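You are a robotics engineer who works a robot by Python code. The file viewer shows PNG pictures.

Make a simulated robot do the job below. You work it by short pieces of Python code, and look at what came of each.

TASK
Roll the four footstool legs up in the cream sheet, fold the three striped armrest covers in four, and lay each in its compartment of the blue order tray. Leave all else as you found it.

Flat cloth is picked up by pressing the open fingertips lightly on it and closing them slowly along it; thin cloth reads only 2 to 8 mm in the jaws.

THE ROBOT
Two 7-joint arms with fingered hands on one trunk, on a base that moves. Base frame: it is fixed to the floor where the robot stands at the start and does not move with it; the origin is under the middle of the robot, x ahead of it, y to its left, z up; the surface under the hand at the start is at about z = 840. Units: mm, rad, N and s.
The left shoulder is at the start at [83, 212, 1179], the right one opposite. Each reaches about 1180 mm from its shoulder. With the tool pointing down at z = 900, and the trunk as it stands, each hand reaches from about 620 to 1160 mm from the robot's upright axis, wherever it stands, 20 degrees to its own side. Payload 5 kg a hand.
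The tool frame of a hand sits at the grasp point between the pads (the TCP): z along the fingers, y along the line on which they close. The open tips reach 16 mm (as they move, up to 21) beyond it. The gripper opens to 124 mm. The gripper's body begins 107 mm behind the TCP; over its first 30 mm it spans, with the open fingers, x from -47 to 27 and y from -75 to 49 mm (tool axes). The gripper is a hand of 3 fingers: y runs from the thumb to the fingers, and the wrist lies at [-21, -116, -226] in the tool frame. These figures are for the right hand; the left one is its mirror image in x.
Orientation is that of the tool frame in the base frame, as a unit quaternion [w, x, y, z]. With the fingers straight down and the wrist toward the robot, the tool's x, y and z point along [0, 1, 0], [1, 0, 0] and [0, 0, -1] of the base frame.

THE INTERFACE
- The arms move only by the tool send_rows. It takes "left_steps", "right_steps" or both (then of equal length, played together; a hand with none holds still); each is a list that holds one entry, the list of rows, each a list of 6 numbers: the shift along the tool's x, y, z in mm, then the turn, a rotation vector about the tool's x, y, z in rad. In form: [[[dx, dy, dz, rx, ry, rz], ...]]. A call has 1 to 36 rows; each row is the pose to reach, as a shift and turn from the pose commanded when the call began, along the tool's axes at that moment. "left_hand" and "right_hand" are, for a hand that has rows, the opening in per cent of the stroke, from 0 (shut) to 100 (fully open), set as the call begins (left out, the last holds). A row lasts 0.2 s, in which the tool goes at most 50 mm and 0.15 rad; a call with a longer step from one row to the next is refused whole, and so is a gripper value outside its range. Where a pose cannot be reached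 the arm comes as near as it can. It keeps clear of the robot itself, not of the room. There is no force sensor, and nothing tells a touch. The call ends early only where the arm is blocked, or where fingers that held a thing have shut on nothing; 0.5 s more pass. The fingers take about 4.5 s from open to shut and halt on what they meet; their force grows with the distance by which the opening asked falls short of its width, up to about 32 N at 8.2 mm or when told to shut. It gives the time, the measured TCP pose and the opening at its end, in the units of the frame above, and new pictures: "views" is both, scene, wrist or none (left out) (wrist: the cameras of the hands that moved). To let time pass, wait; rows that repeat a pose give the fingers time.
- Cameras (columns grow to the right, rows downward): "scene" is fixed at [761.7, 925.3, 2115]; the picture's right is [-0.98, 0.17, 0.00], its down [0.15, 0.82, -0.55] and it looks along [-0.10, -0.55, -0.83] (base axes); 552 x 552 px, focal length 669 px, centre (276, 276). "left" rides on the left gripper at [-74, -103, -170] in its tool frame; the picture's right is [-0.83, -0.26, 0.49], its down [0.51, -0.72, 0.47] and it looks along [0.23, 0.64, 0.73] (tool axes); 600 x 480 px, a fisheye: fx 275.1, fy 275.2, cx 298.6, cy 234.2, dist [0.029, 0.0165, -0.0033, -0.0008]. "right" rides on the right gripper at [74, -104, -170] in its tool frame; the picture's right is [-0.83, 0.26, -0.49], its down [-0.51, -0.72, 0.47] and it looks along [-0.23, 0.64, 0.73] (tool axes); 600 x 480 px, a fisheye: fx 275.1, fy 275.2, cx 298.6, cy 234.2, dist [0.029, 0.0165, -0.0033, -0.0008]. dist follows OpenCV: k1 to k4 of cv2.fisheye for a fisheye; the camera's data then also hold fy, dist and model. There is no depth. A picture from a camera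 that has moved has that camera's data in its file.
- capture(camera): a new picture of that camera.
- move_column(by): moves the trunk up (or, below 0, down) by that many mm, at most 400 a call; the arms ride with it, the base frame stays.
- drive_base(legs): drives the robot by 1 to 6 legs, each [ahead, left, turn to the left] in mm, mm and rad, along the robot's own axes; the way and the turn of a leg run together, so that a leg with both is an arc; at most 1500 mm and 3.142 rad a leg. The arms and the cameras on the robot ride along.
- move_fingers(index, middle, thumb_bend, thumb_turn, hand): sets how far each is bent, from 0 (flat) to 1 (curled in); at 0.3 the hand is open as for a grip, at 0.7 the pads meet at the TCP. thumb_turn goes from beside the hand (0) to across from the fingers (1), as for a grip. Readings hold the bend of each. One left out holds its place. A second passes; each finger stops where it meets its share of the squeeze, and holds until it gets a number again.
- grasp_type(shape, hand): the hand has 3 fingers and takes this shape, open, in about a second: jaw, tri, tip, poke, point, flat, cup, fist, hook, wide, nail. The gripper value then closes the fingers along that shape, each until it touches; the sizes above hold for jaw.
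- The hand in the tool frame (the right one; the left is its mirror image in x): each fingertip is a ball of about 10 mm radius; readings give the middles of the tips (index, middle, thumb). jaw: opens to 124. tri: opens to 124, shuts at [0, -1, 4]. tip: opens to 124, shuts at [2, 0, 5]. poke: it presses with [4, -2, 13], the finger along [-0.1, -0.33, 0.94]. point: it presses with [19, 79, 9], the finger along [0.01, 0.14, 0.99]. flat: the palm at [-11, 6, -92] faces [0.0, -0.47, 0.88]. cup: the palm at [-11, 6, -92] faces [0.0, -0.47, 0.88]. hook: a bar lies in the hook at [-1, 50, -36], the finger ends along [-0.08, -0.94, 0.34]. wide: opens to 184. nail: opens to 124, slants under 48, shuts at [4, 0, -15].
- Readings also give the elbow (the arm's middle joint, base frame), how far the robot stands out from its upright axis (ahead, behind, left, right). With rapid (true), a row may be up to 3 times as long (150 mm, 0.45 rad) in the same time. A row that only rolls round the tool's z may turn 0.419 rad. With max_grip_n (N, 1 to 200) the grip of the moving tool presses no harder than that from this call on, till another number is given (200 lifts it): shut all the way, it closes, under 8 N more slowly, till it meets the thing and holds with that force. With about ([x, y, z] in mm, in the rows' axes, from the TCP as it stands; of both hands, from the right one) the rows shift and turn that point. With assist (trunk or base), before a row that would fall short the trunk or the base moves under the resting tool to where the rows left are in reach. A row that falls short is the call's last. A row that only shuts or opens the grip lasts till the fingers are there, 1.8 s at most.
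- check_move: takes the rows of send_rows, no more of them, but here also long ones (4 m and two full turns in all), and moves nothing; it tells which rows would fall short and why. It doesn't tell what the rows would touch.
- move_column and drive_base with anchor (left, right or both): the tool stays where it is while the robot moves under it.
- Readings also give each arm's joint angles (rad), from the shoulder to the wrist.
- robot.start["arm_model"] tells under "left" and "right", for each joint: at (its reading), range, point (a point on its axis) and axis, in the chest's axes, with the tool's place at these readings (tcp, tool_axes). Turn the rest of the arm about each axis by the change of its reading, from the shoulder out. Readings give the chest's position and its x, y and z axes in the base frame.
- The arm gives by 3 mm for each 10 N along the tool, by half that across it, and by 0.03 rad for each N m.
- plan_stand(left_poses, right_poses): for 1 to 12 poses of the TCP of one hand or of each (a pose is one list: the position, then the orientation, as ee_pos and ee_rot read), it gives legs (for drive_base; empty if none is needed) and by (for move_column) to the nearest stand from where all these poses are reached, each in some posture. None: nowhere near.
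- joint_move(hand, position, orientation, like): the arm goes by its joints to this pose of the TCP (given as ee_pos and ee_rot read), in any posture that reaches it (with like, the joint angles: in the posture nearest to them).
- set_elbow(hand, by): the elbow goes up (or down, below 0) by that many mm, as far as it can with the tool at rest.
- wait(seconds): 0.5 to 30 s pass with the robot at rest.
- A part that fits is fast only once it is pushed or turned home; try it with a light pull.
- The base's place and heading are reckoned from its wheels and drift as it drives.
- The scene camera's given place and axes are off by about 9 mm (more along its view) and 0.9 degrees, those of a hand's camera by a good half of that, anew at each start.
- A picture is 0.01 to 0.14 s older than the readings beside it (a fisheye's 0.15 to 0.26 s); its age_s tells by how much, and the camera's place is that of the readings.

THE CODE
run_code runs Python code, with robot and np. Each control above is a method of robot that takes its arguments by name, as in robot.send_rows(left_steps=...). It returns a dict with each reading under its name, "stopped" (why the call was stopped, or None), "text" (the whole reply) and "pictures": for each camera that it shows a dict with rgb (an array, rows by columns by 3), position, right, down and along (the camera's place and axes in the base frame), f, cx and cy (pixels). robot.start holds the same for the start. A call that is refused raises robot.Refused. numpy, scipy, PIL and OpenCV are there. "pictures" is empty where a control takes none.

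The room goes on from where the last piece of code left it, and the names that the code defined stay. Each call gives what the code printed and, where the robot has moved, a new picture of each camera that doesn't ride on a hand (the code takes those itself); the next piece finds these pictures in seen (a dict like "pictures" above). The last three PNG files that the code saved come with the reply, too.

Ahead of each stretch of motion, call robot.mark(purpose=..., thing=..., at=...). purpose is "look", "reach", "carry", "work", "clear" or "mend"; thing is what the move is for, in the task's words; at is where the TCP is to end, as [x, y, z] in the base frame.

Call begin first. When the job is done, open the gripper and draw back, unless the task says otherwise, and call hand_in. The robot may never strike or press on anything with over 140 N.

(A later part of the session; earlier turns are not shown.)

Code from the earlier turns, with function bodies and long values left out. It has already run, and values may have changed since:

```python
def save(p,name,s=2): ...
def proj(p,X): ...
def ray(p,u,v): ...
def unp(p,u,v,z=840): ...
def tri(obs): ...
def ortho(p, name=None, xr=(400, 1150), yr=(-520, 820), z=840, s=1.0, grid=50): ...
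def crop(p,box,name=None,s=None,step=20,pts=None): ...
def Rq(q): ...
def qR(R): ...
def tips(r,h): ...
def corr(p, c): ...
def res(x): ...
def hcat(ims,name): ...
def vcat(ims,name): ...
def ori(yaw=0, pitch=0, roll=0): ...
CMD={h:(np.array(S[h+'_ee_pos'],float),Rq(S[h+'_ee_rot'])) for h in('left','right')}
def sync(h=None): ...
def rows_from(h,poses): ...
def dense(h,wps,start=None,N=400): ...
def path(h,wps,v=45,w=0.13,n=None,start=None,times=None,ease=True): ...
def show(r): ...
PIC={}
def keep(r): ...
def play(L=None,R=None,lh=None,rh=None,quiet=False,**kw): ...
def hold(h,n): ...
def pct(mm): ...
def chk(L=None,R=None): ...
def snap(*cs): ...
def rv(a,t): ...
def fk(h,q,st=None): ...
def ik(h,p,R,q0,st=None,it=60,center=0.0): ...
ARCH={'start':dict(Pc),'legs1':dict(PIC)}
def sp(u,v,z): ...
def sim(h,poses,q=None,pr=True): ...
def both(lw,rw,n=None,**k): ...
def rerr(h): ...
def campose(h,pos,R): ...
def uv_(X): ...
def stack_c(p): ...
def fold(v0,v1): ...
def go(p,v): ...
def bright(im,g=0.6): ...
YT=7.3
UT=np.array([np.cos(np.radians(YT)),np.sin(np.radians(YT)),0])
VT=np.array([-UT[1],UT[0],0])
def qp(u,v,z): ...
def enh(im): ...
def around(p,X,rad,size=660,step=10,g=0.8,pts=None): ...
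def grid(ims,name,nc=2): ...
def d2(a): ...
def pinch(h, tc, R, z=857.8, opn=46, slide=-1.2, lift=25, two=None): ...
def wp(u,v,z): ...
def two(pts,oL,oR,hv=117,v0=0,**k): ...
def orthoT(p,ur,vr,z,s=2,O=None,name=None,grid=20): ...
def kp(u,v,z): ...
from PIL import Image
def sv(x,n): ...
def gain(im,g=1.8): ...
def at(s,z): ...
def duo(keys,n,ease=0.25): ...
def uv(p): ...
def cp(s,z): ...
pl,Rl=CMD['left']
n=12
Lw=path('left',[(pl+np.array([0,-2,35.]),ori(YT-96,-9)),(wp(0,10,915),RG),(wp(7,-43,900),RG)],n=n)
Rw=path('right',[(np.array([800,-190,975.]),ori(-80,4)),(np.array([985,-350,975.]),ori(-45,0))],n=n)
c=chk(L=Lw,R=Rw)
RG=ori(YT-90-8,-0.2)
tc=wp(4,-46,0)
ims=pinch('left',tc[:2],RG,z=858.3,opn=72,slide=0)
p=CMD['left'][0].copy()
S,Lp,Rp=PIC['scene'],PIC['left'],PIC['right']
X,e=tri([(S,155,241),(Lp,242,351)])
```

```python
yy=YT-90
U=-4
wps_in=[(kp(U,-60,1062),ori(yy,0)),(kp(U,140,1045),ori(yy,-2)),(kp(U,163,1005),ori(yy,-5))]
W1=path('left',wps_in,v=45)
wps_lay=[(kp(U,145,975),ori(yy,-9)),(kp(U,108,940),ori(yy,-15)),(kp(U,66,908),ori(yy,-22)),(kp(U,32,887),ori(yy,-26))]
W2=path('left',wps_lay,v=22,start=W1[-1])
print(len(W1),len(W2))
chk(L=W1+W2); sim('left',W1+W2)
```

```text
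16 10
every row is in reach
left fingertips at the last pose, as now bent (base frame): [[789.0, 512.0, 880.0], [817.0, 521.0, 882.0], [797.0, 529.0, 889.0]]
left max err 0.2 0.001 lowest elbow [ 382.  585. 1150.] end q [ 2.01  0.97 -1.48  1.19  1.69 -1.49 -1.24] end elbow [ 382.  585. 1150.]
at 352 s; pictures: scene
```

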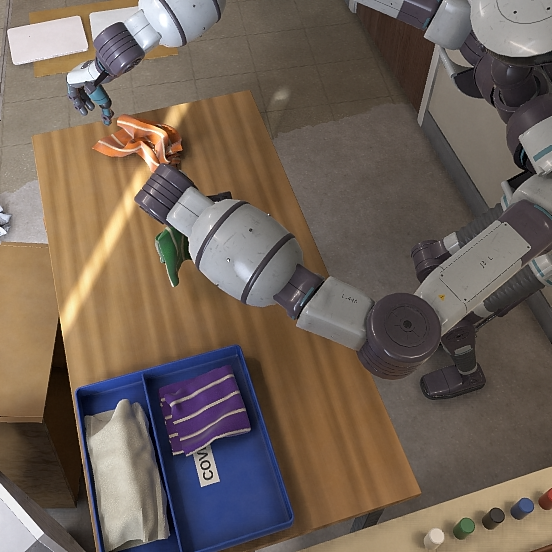

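```python
robot.mark(purpose='carry',thing='green armrest cover',at=[float(x) for x in kp(U,32,887).round()])
wps_in=[(kp(U,-140,1060),ori(yy,0)),(kp(U,120,1052),ori(yy,-2)),(kp(U,157,1015),ori(yy,-4))]
W1=path('left',wps_in,v=42)
wps_lay=[(kp(U,146,980),ori(yy,-8)),(kp(U,108,942),ori(yy,-15)),(kp(U,66,909),ori(yy,-22)),(kp(U,30,887),ori(yy,-26))]
W2=path('left',wps_lay,v=22,start=W1[-1])
r=play(L=W1+W2,views='both')
snap('scene','left')
S,Lp=PIC['scene'],PIC['left']
Image.fromarray(Lp['rgb']).resize((1200,960),Image.LANCZOS).save('l.png')
crop(S,(120,340,320,552),s=4).save('b.png')
```

```text
t 357.2 stopped: None
  left [800.9, 515.1, 886.0] err [-0.3 -0.1 -1. ] rot err 0.004 w 0.0 J [ 2.02  0.97 -1.49  1.19  1.7  -1.48 -1.23] elb [ 383.  585. 1151.]
  right [985.5, -349.6, 974.5] err [ 0.5  0.4 -0.5] rot err 0.007 w 47.7 J [ 2.42  0.58 -2.11  1.16 -1.85  1.2  -1.68] elb [ 486. -449. 1285.]
at 357 s; pictures: scene, l.png, b.png
```

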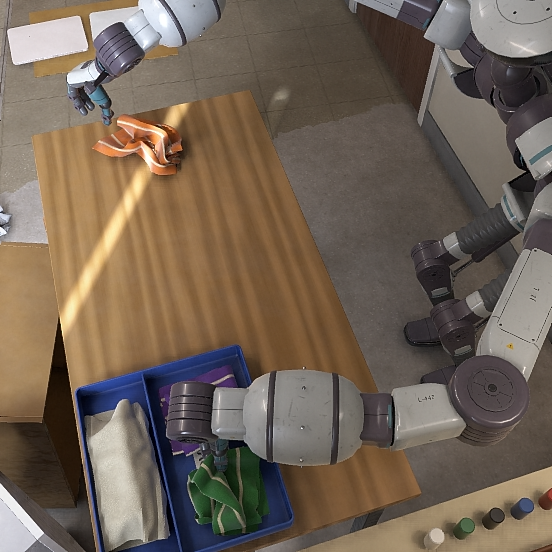

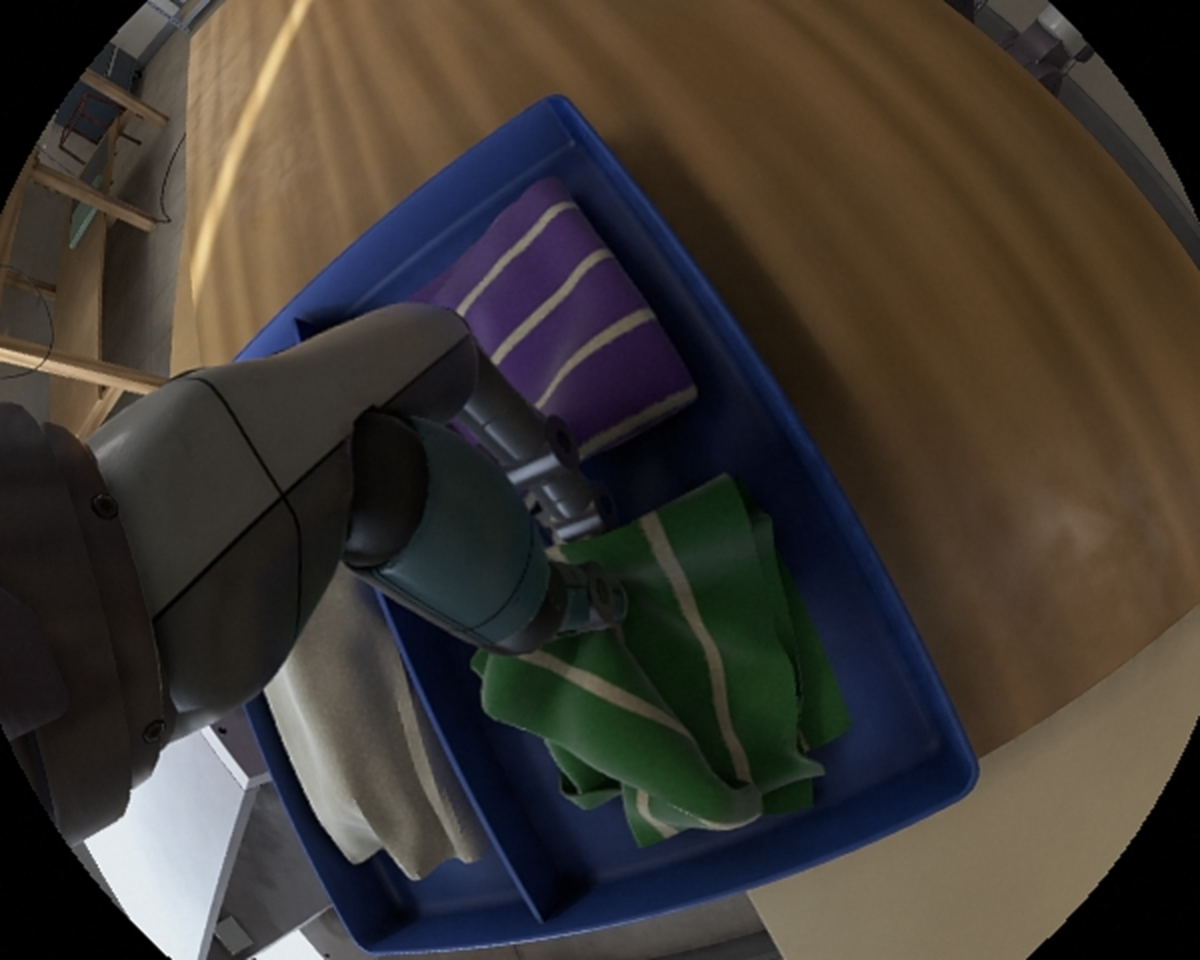

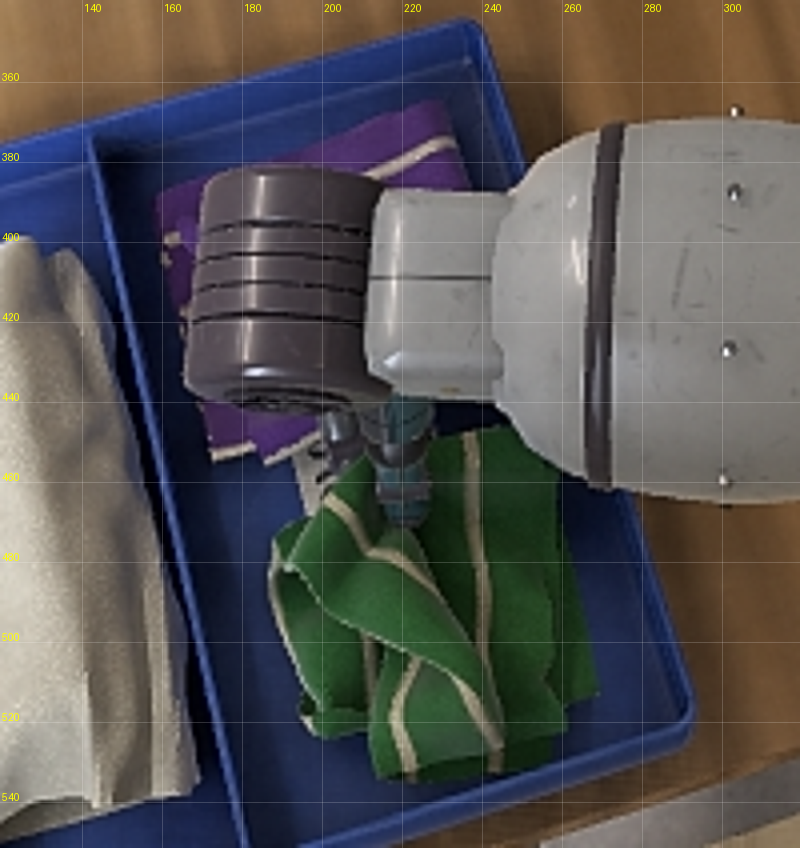

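```python
robot.mark(purpose='clear',thing='green armrest cover',at=[float(x) for x in kp(U-10,10,960).round()])
W=path('left',[(kp(U,26,886),ori(yy,-22)),(kp(U,22,886),ori(yy,-18))],n=6)
W+=path('left',[(kp(U,12,905),ori(yy,-12)),(kp(U-10,12,960),ori(yy,0))],v=18,start=W[-1])
r=play(L=W,lh=pct(40),views='both')
snap('scene','left')
S,Lp=PIC['scene'],PIC['left']
Image.fromarray(Lp['rgb']).resize((1200,960),Image.LANCZOS).save('l.png')
crop(S,(120,340,320,552),s=4).save('b.png')
```

```text
t 360.2 stopped: None
  left [793.9, 496.3, 959.6] err [ 0.3  0.2 -0.4] rot err 0.005 w 40.0 J [ 1.98  1.03 -1.31  1.1   2.07 -1.54 -1.37] elb [ 359.  603. 1149.]
  right [985.6, -349.6, 975.3] err [0.6 0.4 0.3] rot err 0.007 w 47.7 J [ 2.42  0.58 -2.11  1.16 -1.85  1.2  -1.68] elb [ 486. -449. 1285.]
at 360 s; pictures: scene, l.png, b.png
```

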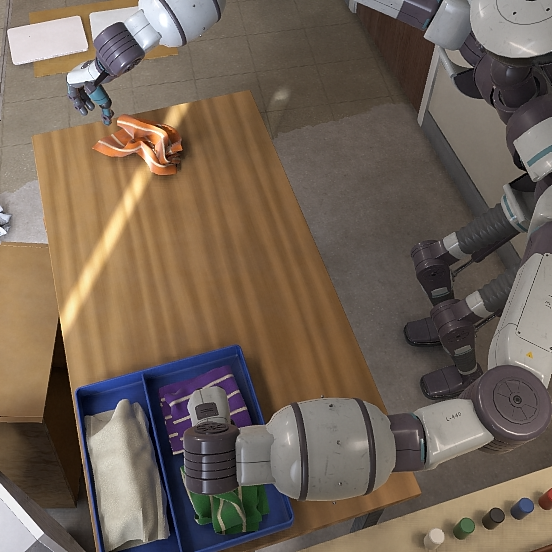

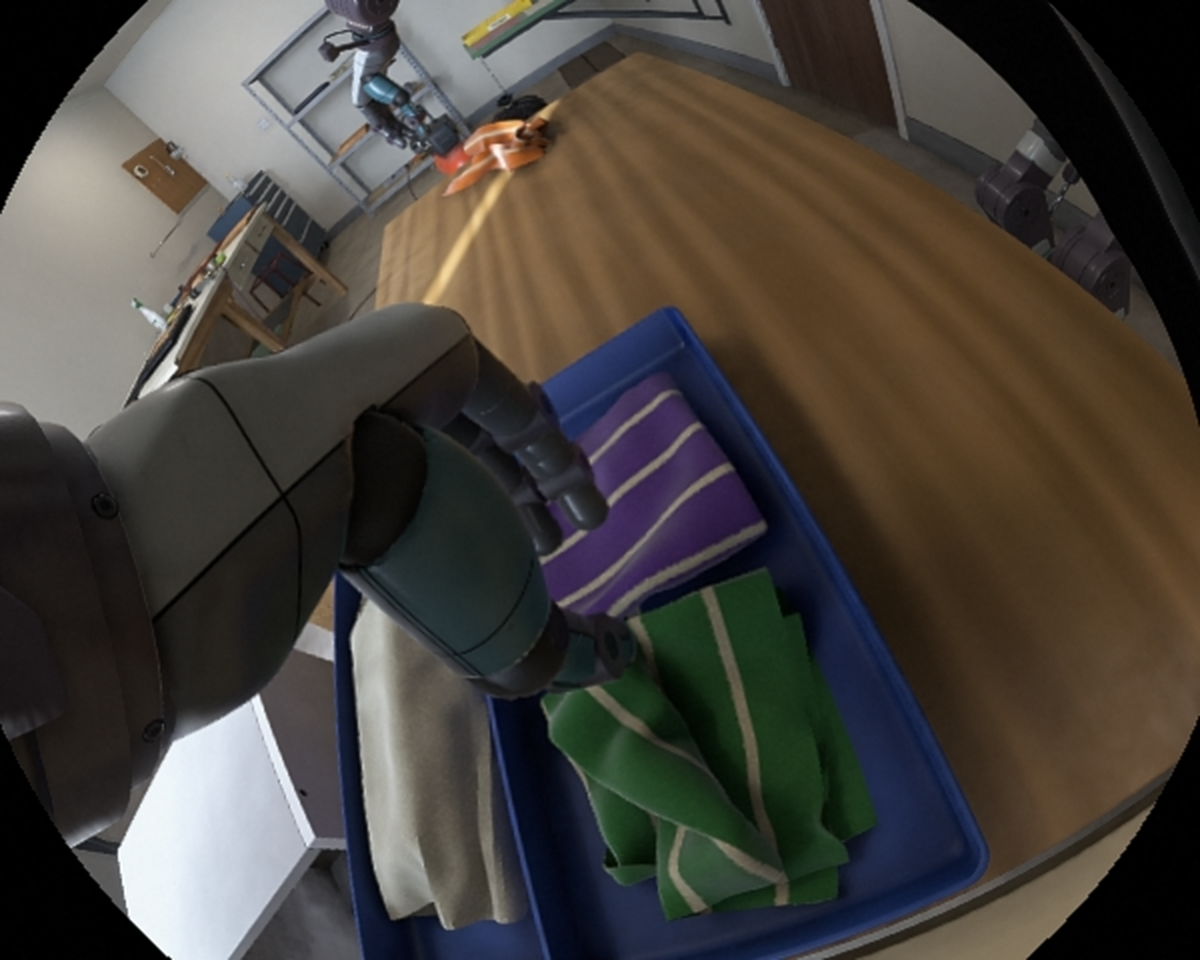

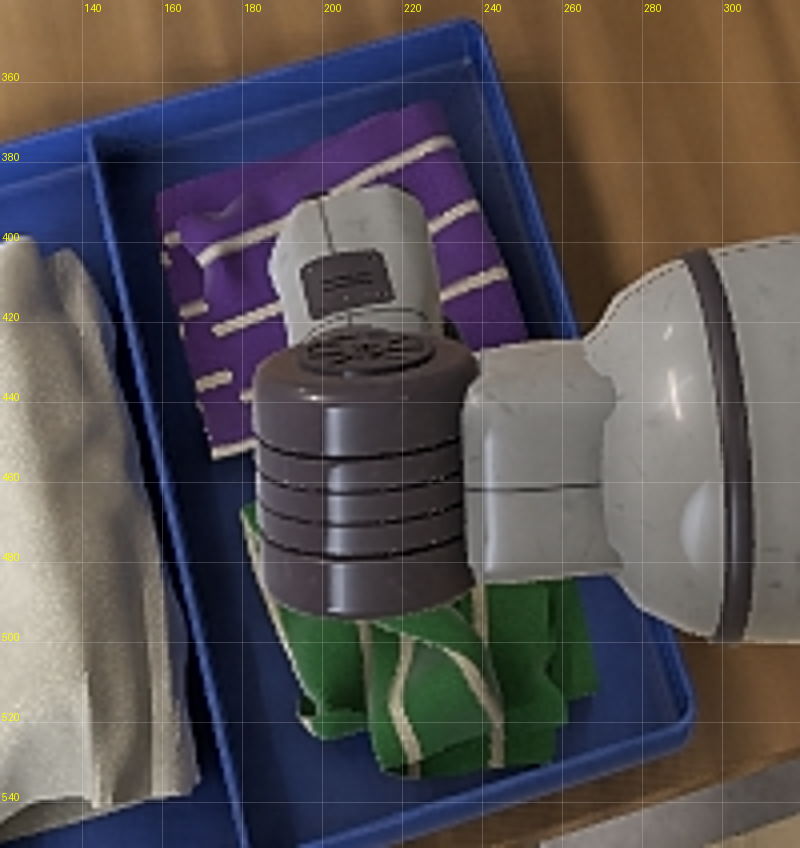

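```python
def kuv(p):
    q=np.array(p[:2])-np.array([809,486]); return np.array([q@UT[:2],q@VT[:2]]+list(p[2:]))
gain(crop(Lp,(260,270,450,470),s=6),1.7).save('a.png')
gain(crop(S,(175,460,275,545),s=11),1.3).save('b.png')
orthoT(Lp,(-110,110),(-30,200),865,s=4,O=np.array([809,486]),name='c.png')
for nm,s_,l_ in [('tip',(243.5,523),(391,440)),('farcorner',(212.5,533),(334,458)),('lowfar',(199,524),(312,442)),('nearc',(268,513),(437,412))]:
    X,e=tri([(S,*s_),(Lp,*l_)]); print(nm,kuv(X).round(),e)
```

```text
Traceback (most recent call last):
  File "code111", line 5, in <module>
    orthoT(Lp,(-110,110),(-30,200),865,s=4,O=np.array([809,486]),name='c.png')
    ~~~~~~^^^^^^^^^^^^^^^^^^^^^^^^^^^^^^^^^^^^^^^^^^^^^^^^^^^^^^^^^^^^^^^^^^^^
  File "code63", line 12, in orthoT
    q=dict(p); M=np.stack([UT,VT,Z]); q['position']=M@(p['position']-O)
                                                       ~~~~~~~~~~~~~^~
ValueError: operands could not be broadcast together with shapes (3,) (2,)
at 360 s; pictures: a.png, b.png
```

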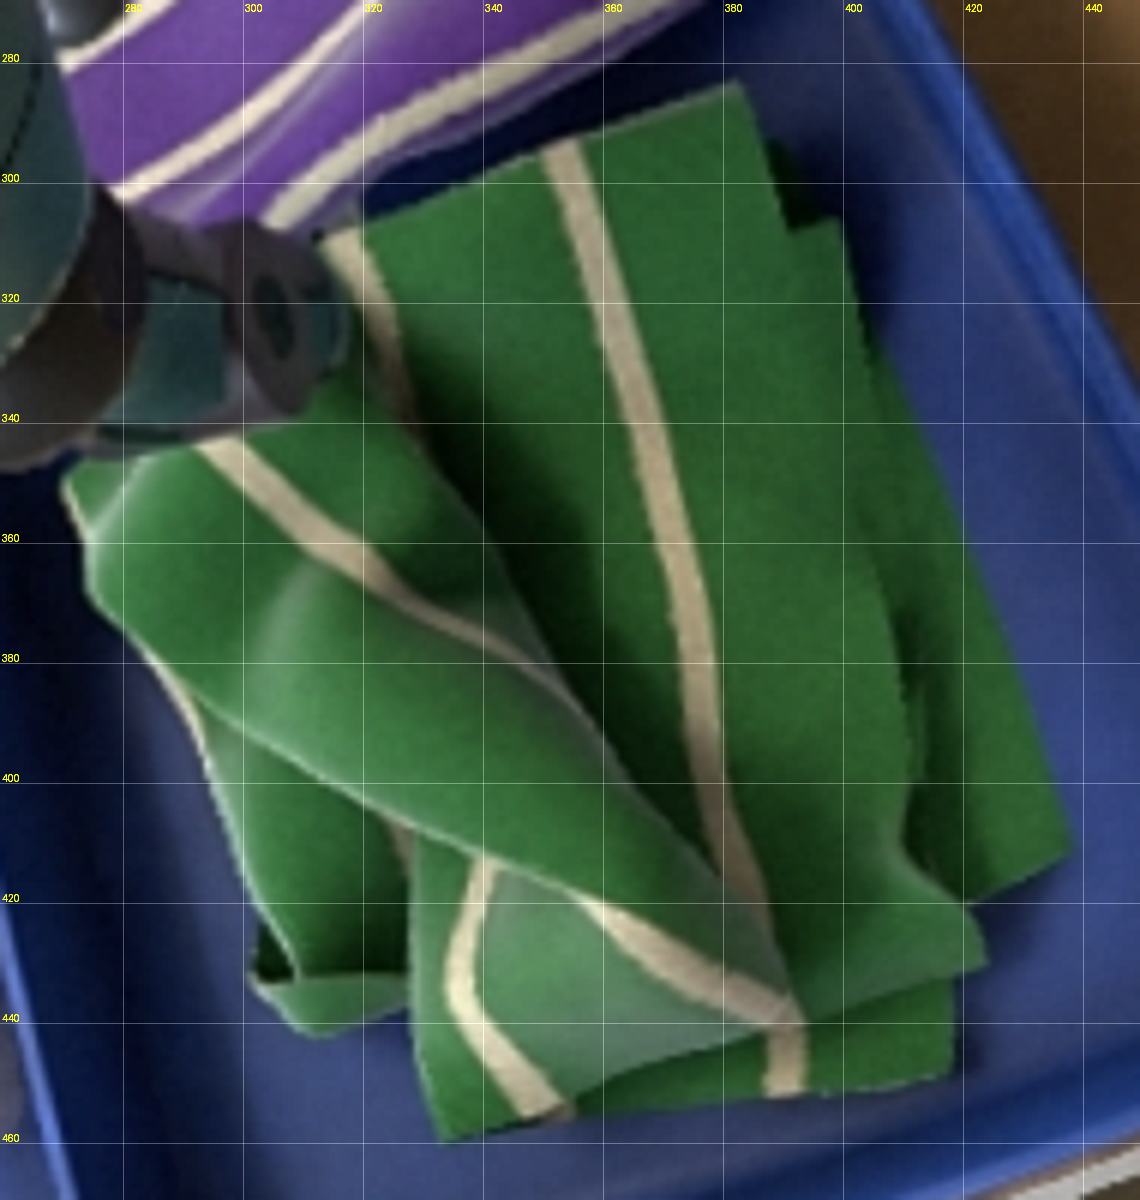

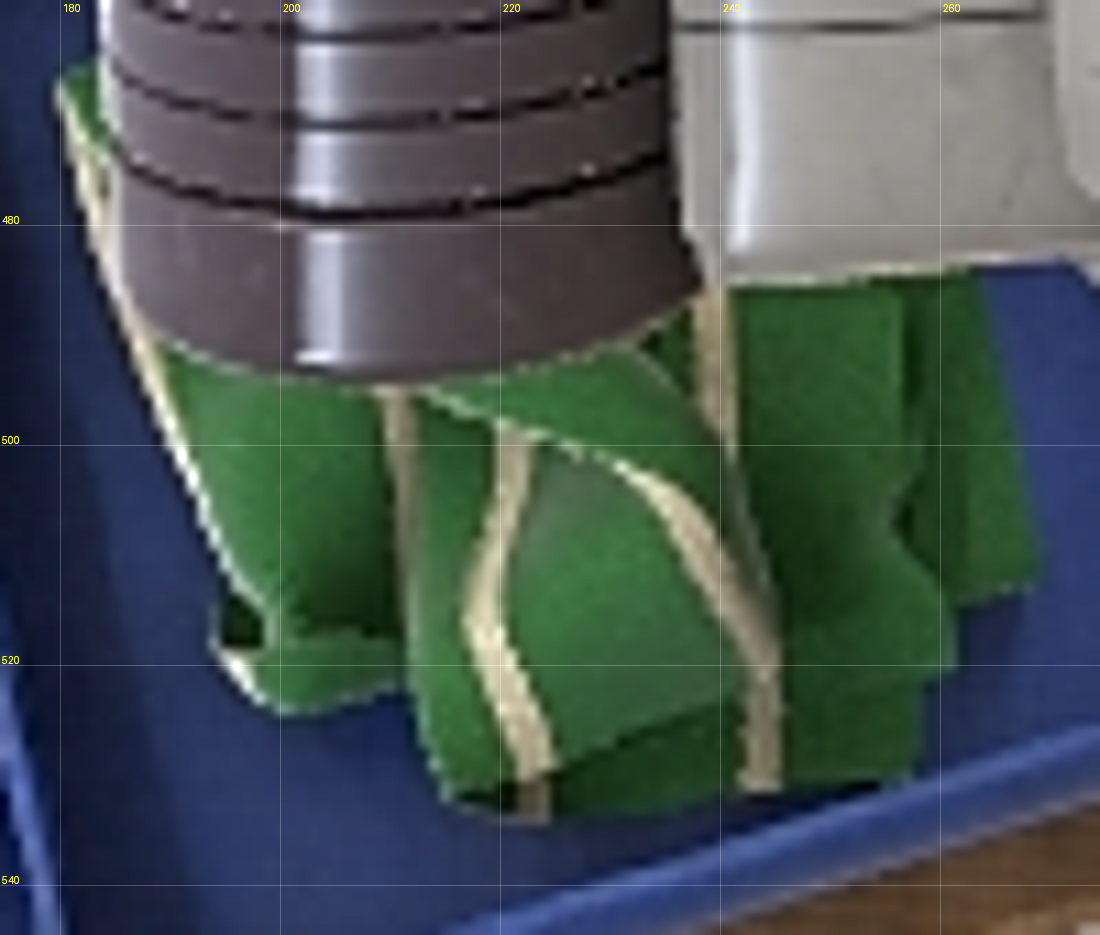

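```python
K3=np.array([809,486,0.])
orthoT(Lp,(-110,110),(-30,200),865,s=4,O=K3,name='c.png')
for nm,s_,l_ in [('tip',(243.5,522),(391,440)),('farcorner',(214,532),(333,459)),('stripe end flap',(223.5,529.5),(351,454)),('lowfar',(200,524),(312,442)),('nearc',(268.5,513),(438,411)),('top nearc',(261,520),(424,430)),('s end',(243.5,531),(390,452)),('lowc',(257,530.5),(418,449)),('stripe x crease',(221.5,499),(340,412))]:
    X,e=tri([(S,*s_),(Lp,*l_)]); print(nm,kuv(X).round(),e)
```

```text
tip [-18. 149. 850.] [0.1 0.1]
farcorner [ 38. 150. 859.] [1.8 1.8]
stripe end flap [ 21. 150. 854.] [1.5 1.5]
lowfar [ 59. 128. 852.] [1.4 1.4]
nearc [-68. 141. 828.] [0.2 0.2]
top nearc [-50. 152. 841.] [0.5 0.5]
s end [-13. 161. 843.] [1.5 1.5]
lowc [-38. 168. 840.] [0.4 0.4]
stripe x crease [  9. 106. 880.] [0.6 0.6]
at 360 s; pictures: c.png
```

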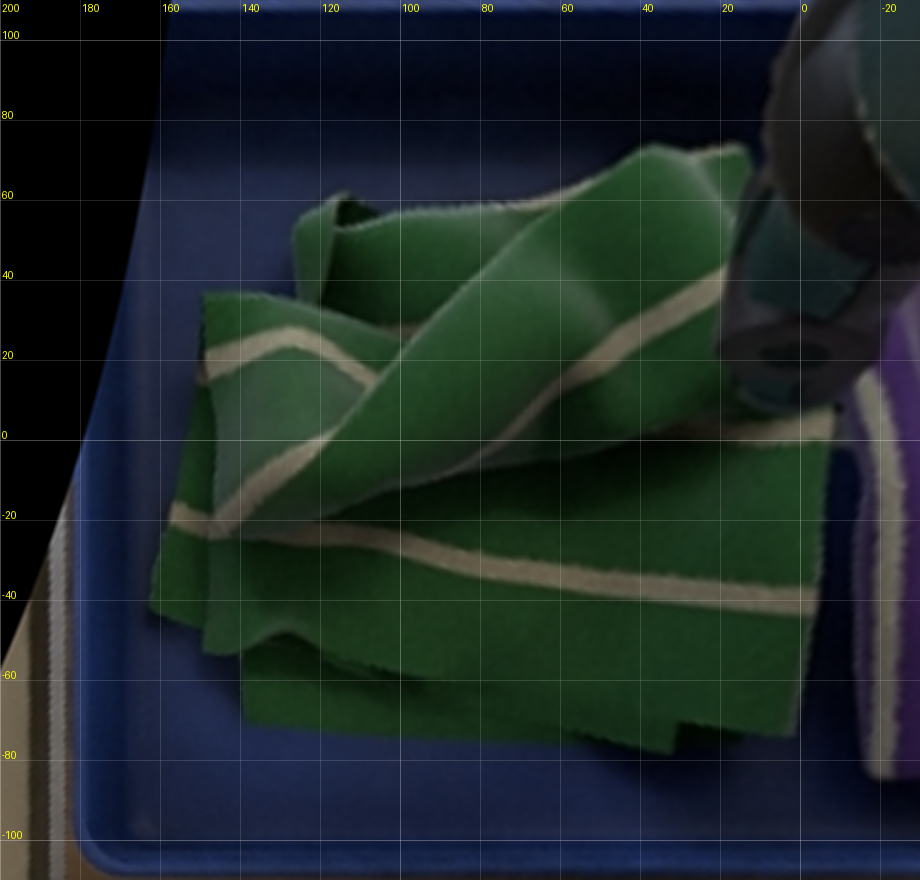

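```python
robot.mark(purpose='mend',thing='green armrest cover',at=[float(x) for x in kp(68,103,880).round()])
oW=ori(yy,5)
W=path('left',[(kp(-46,96,915),oW),(kp(-47,103,879),oW)],v=30)
W+=path('left',[(kp(10,103,877.5),oW),(kp(66,103,880),oW),(kp(70,98,905),oW),(kp(45,60,965),ori(yy,0))],v=16,start=W[-1])
print(len(W))
c=chk(L=W); sim('left',W)
if 'every row' in c['text']:
    r=play(L=W,views='both')
    snap('scene','left')
    S,Lp=PIC['scene'],PIC['left']
    Image.fromarray(Lp['rgb']).resize((1200,960),Image.LANCZOS).save('l.png')
    orthoT(Lp,(-110,110),(-30,200),865,s=4,O=K3,name='c.png')
```

```text
22
left hand would fall short: row 14, 15, 16, 17, 18 (row 14: the arm is stretched; short by 18.0 mm and 0.0 rad; another posture of the arm reaches the last pose; with assist the robot looks for a place from which the rows are in reach)
left fingertips at the last pose, as now bent (base frame): [[840.0, 520.0, 960.0], [864.0, 524.0, 960.0], [841.0, 582.0, 961.0]]
left max err 12.8 0.035 lowest elbow [ 370.  591. 1117.] end q [ 2.02  0.84 -1.23  0.65  1.97 -1.7  -1.57] end elbow [ 429.  544. 1154.]
at 360 s; pictures: scene
```

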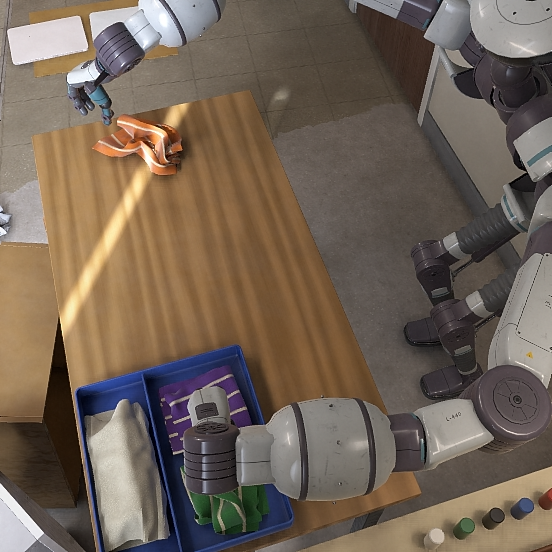

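```python
oW=ori(yy+6,5,14)
W=path('left',[(kp(-46,96,915),oW),(kp(-47,103,879.5),oW)],v=30)
W+=path('left',[(kp(10,103,878),oW),(kp(64,103,880),oW),(kp(66,96,905),oW),(kp(30,50,970),ori(yy+6,0,6))],v=16,start=W[-1])
print(len(W))
c=chk(L=W); sim('left',W)
if 'every row' in c['text']:
    r=play(L=W,views='both')
    snap('scene','left')
    S,Lp=PIC['scene'],PIC['left']
    Image.fromarray(Lp['rgb']).resize((1200,960),Image.LANCZOS).save('l.png')
    orthoT(Lp,(-110,110),(-30,200),865,s=4,O=K3,name='c.png')
```

```text
23
every row is in reach
left fingertips at the last pose, as now bent (base frame): [[830.0, 508.0, 964.0], [853.0, 515.0, 967.0], [825.0, 570.0, 966.0]]
left max err 0.2 0.001 lowest elbow [ 349.  606. 1113.] end q [ 2.02  1.01 -1.33  0.99  2.06 -1.45 -1.42] end elbow [ 365.  599. 1157.]
t 365.3 stopped: None
  left [832.5, 539.3, 969.4] err [ 0.1 -0.1 -0.6] rot err 0.008 w 40.0 J [ 2.02  1.01 -1.34  0.99  2.06 -1.45 -1.42] elb [ 365.  599. 1159.]
  right [985.7, -349.6, 975.3] err [0.7 0.4 0.3] rot err 0.007 w 47.7 J [ 2.42  0.58 -2.11  1.16 -1.85  1.2  -1.68] elb [ 486. -449. 1285.]
at 365 s; pictures: scene, l.png, c.png
```

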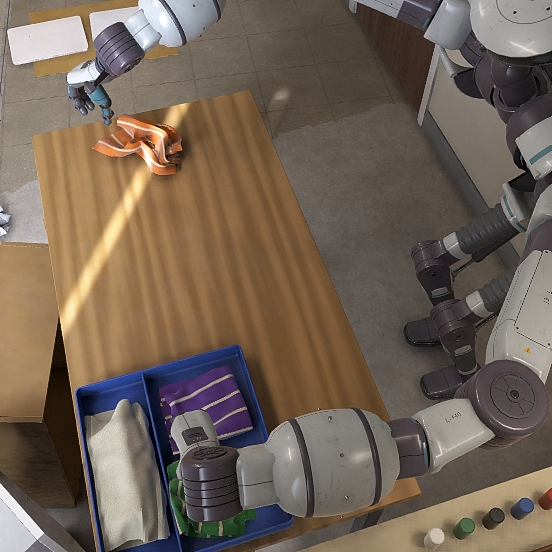

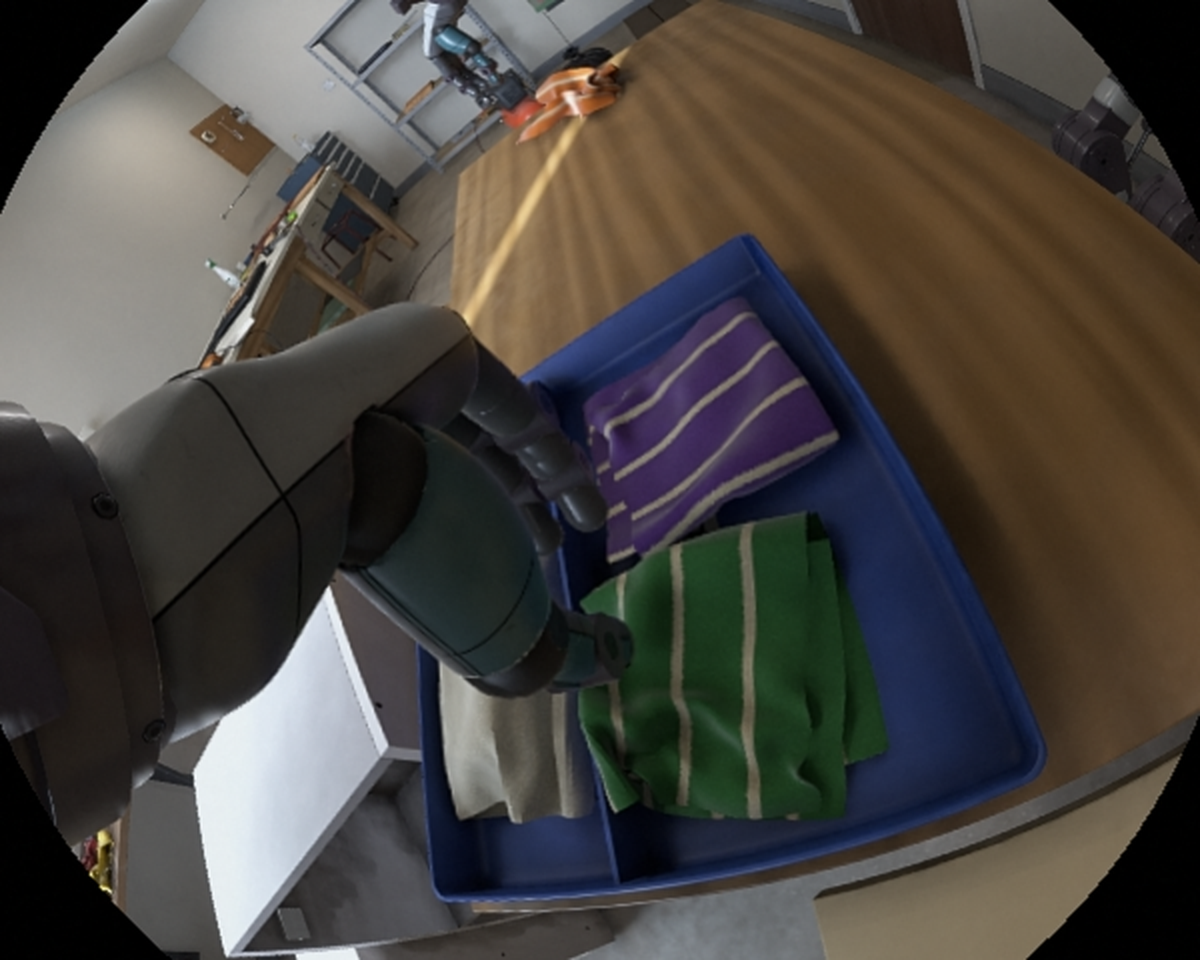

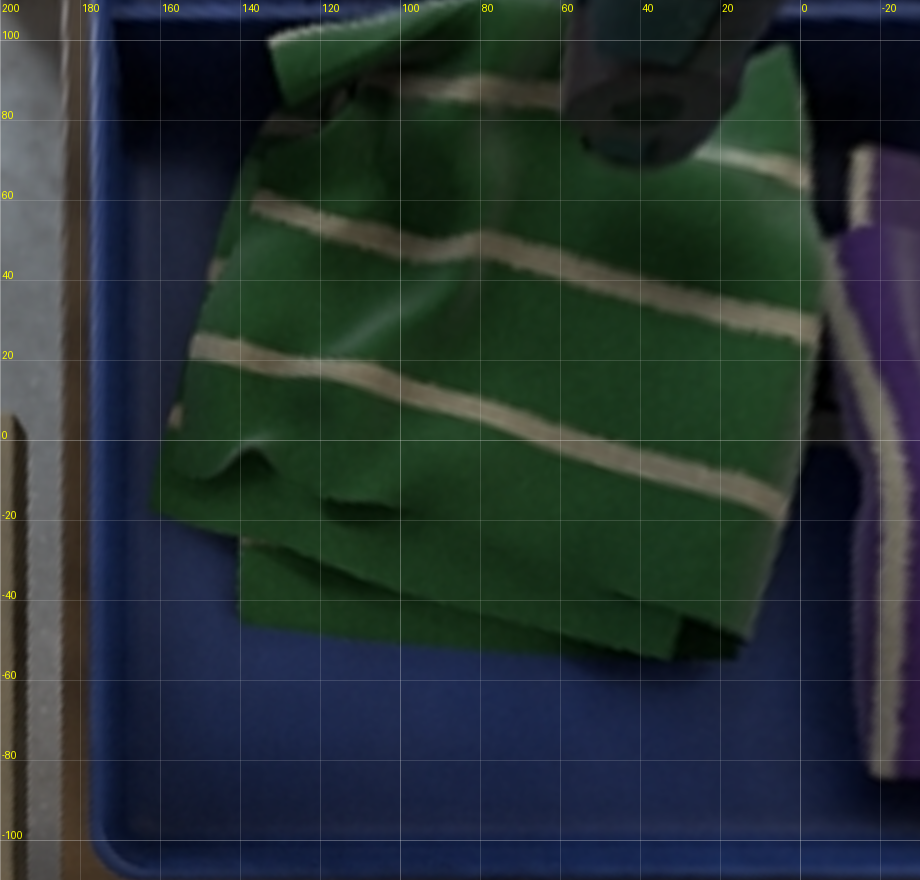

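```python
robot.mark(purpose='mend',thing='green armrest cover',at=[float(x) for x in kp(-8,100,872).round()])
oW=ori(yy+4,1,8)
W=path('left',[(kp(48,100,900),oW),(kp(48,102,870),oW)],v=24)
W+=path('left',[(kp(20,102,869.5),oW),(kp(0,102,870),oW),(kp(-8,102,873),oW)],v=10,start=W[-1])
W+=path('left',[(kp(-12,95,905),oW),(kp(0,40,965),ori(yy+6,0,6))],v=25,start=W[-1])
print(len(W))
c=chk(L=W); sim('left',W)
if 'every row' in c['text']:
    r=play(L=W,views='both')
    snap('scene','left')
    S,Lp=PIC['scene'],PIC['left']
    Image.fromarray(Lp['rgb']).resize((1200,960),Image.LANCZOS).save('l.png')
    orthoT(Lp,(-110,110),(-30,200),858,s=4,O=K3,name='c.png')
```

```text
22
every row is in reach
left fingertips at the last pose, as now bent (base frame): [[802.0, 494.0, 959.0], [825.0, 501.0, 962.0], [797.0, 556.0, 961.0]]
left max err 0.3 0.000 lowest elbow [ 371.  591. 1120.] end q [ 1.99  1.09 -1.32  1.14  2.06 -1.4  -1.36] end elbow [ 334.  620. 1154.]
t 370.6 stopped: None
  left [803.3, 525.7, 965.1] err [-0.6  0.   0.1] rot err 0.004 w 40.0 J [ 1.97  1.09 -1.3   1.15  2.05 -1.41 -1.35] elb [ 333.  620. 1151.]
  right [985.7, -349.6, 975.2] err [0.7 0.4 0.2] rot err 0.007 w 47.7 J [ 2.42  0.58 -2.11  1.16 -1.85  1.2  -1.68] elb [ 486. -449. 1285.]
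at 371 s; pictures: scene, l.png, c.png
```

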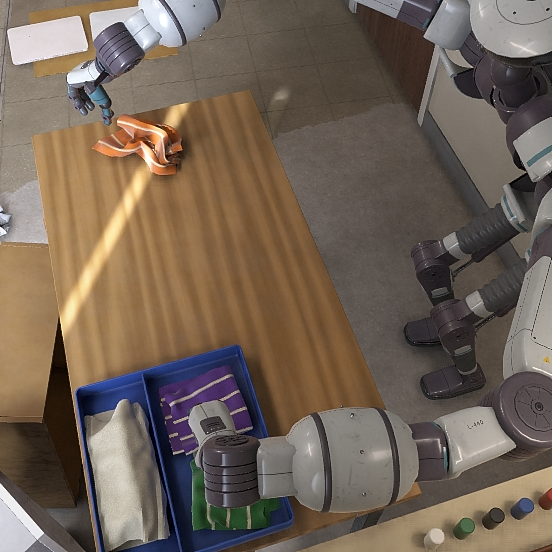

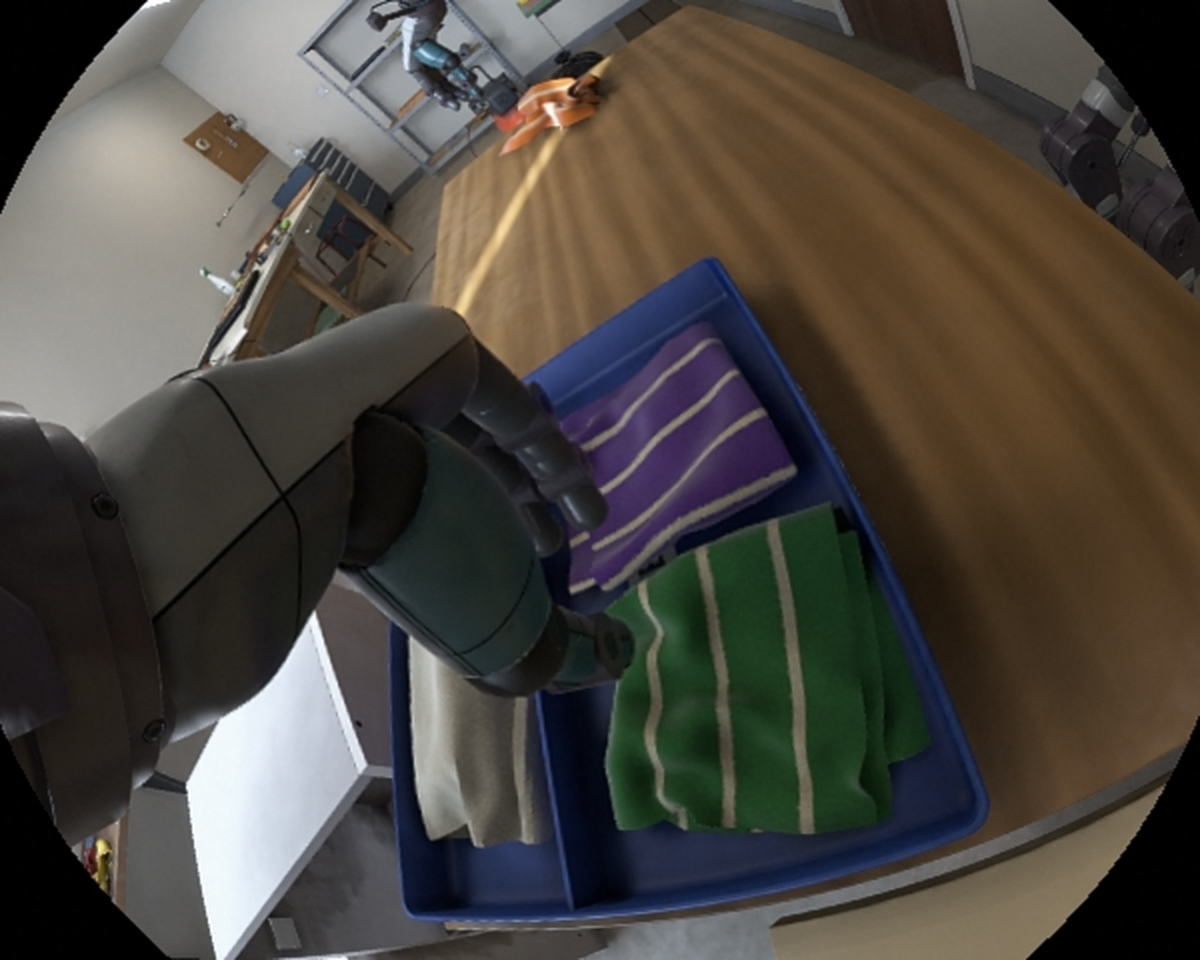

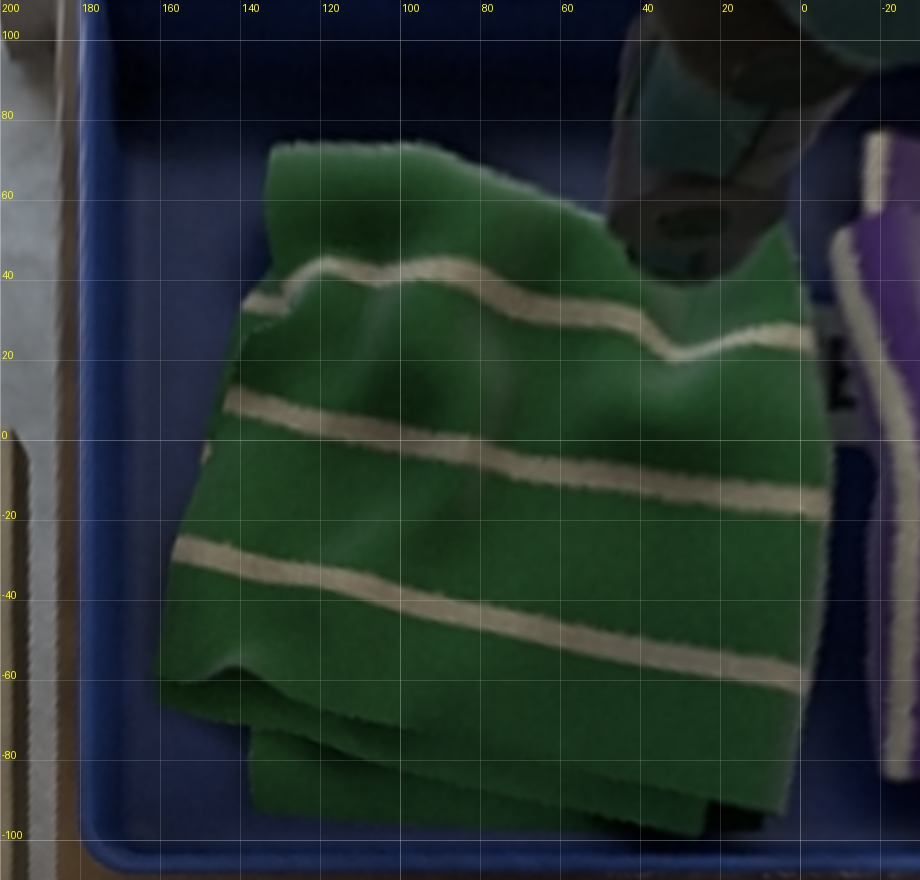

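```python
snap('right')
R1=ARCH['or_r1']; R2=PIC['right']; L1=ARCH['or_l1']
crop(R1,(160,80,320,240),s=7).save('a.png')
crop(R2,(190,275,370,480),s=5).save('b.png')
hcat([crop(S,(85,105,195,185),s=8),gain(crop(L1,(180,100,275,170),s=9),1.2)],'c.png')
print(list(ARCH.keys()))
```

```text
['start', 'legs1', 'legs2', 'l2', 'near0', 'near1', 'near2', 'cov0', 'cov1', 'p1', 'or_r1', 'or_r2', 'or_l1']
at 371 s; pictures: a.png, b.png, c.png
```

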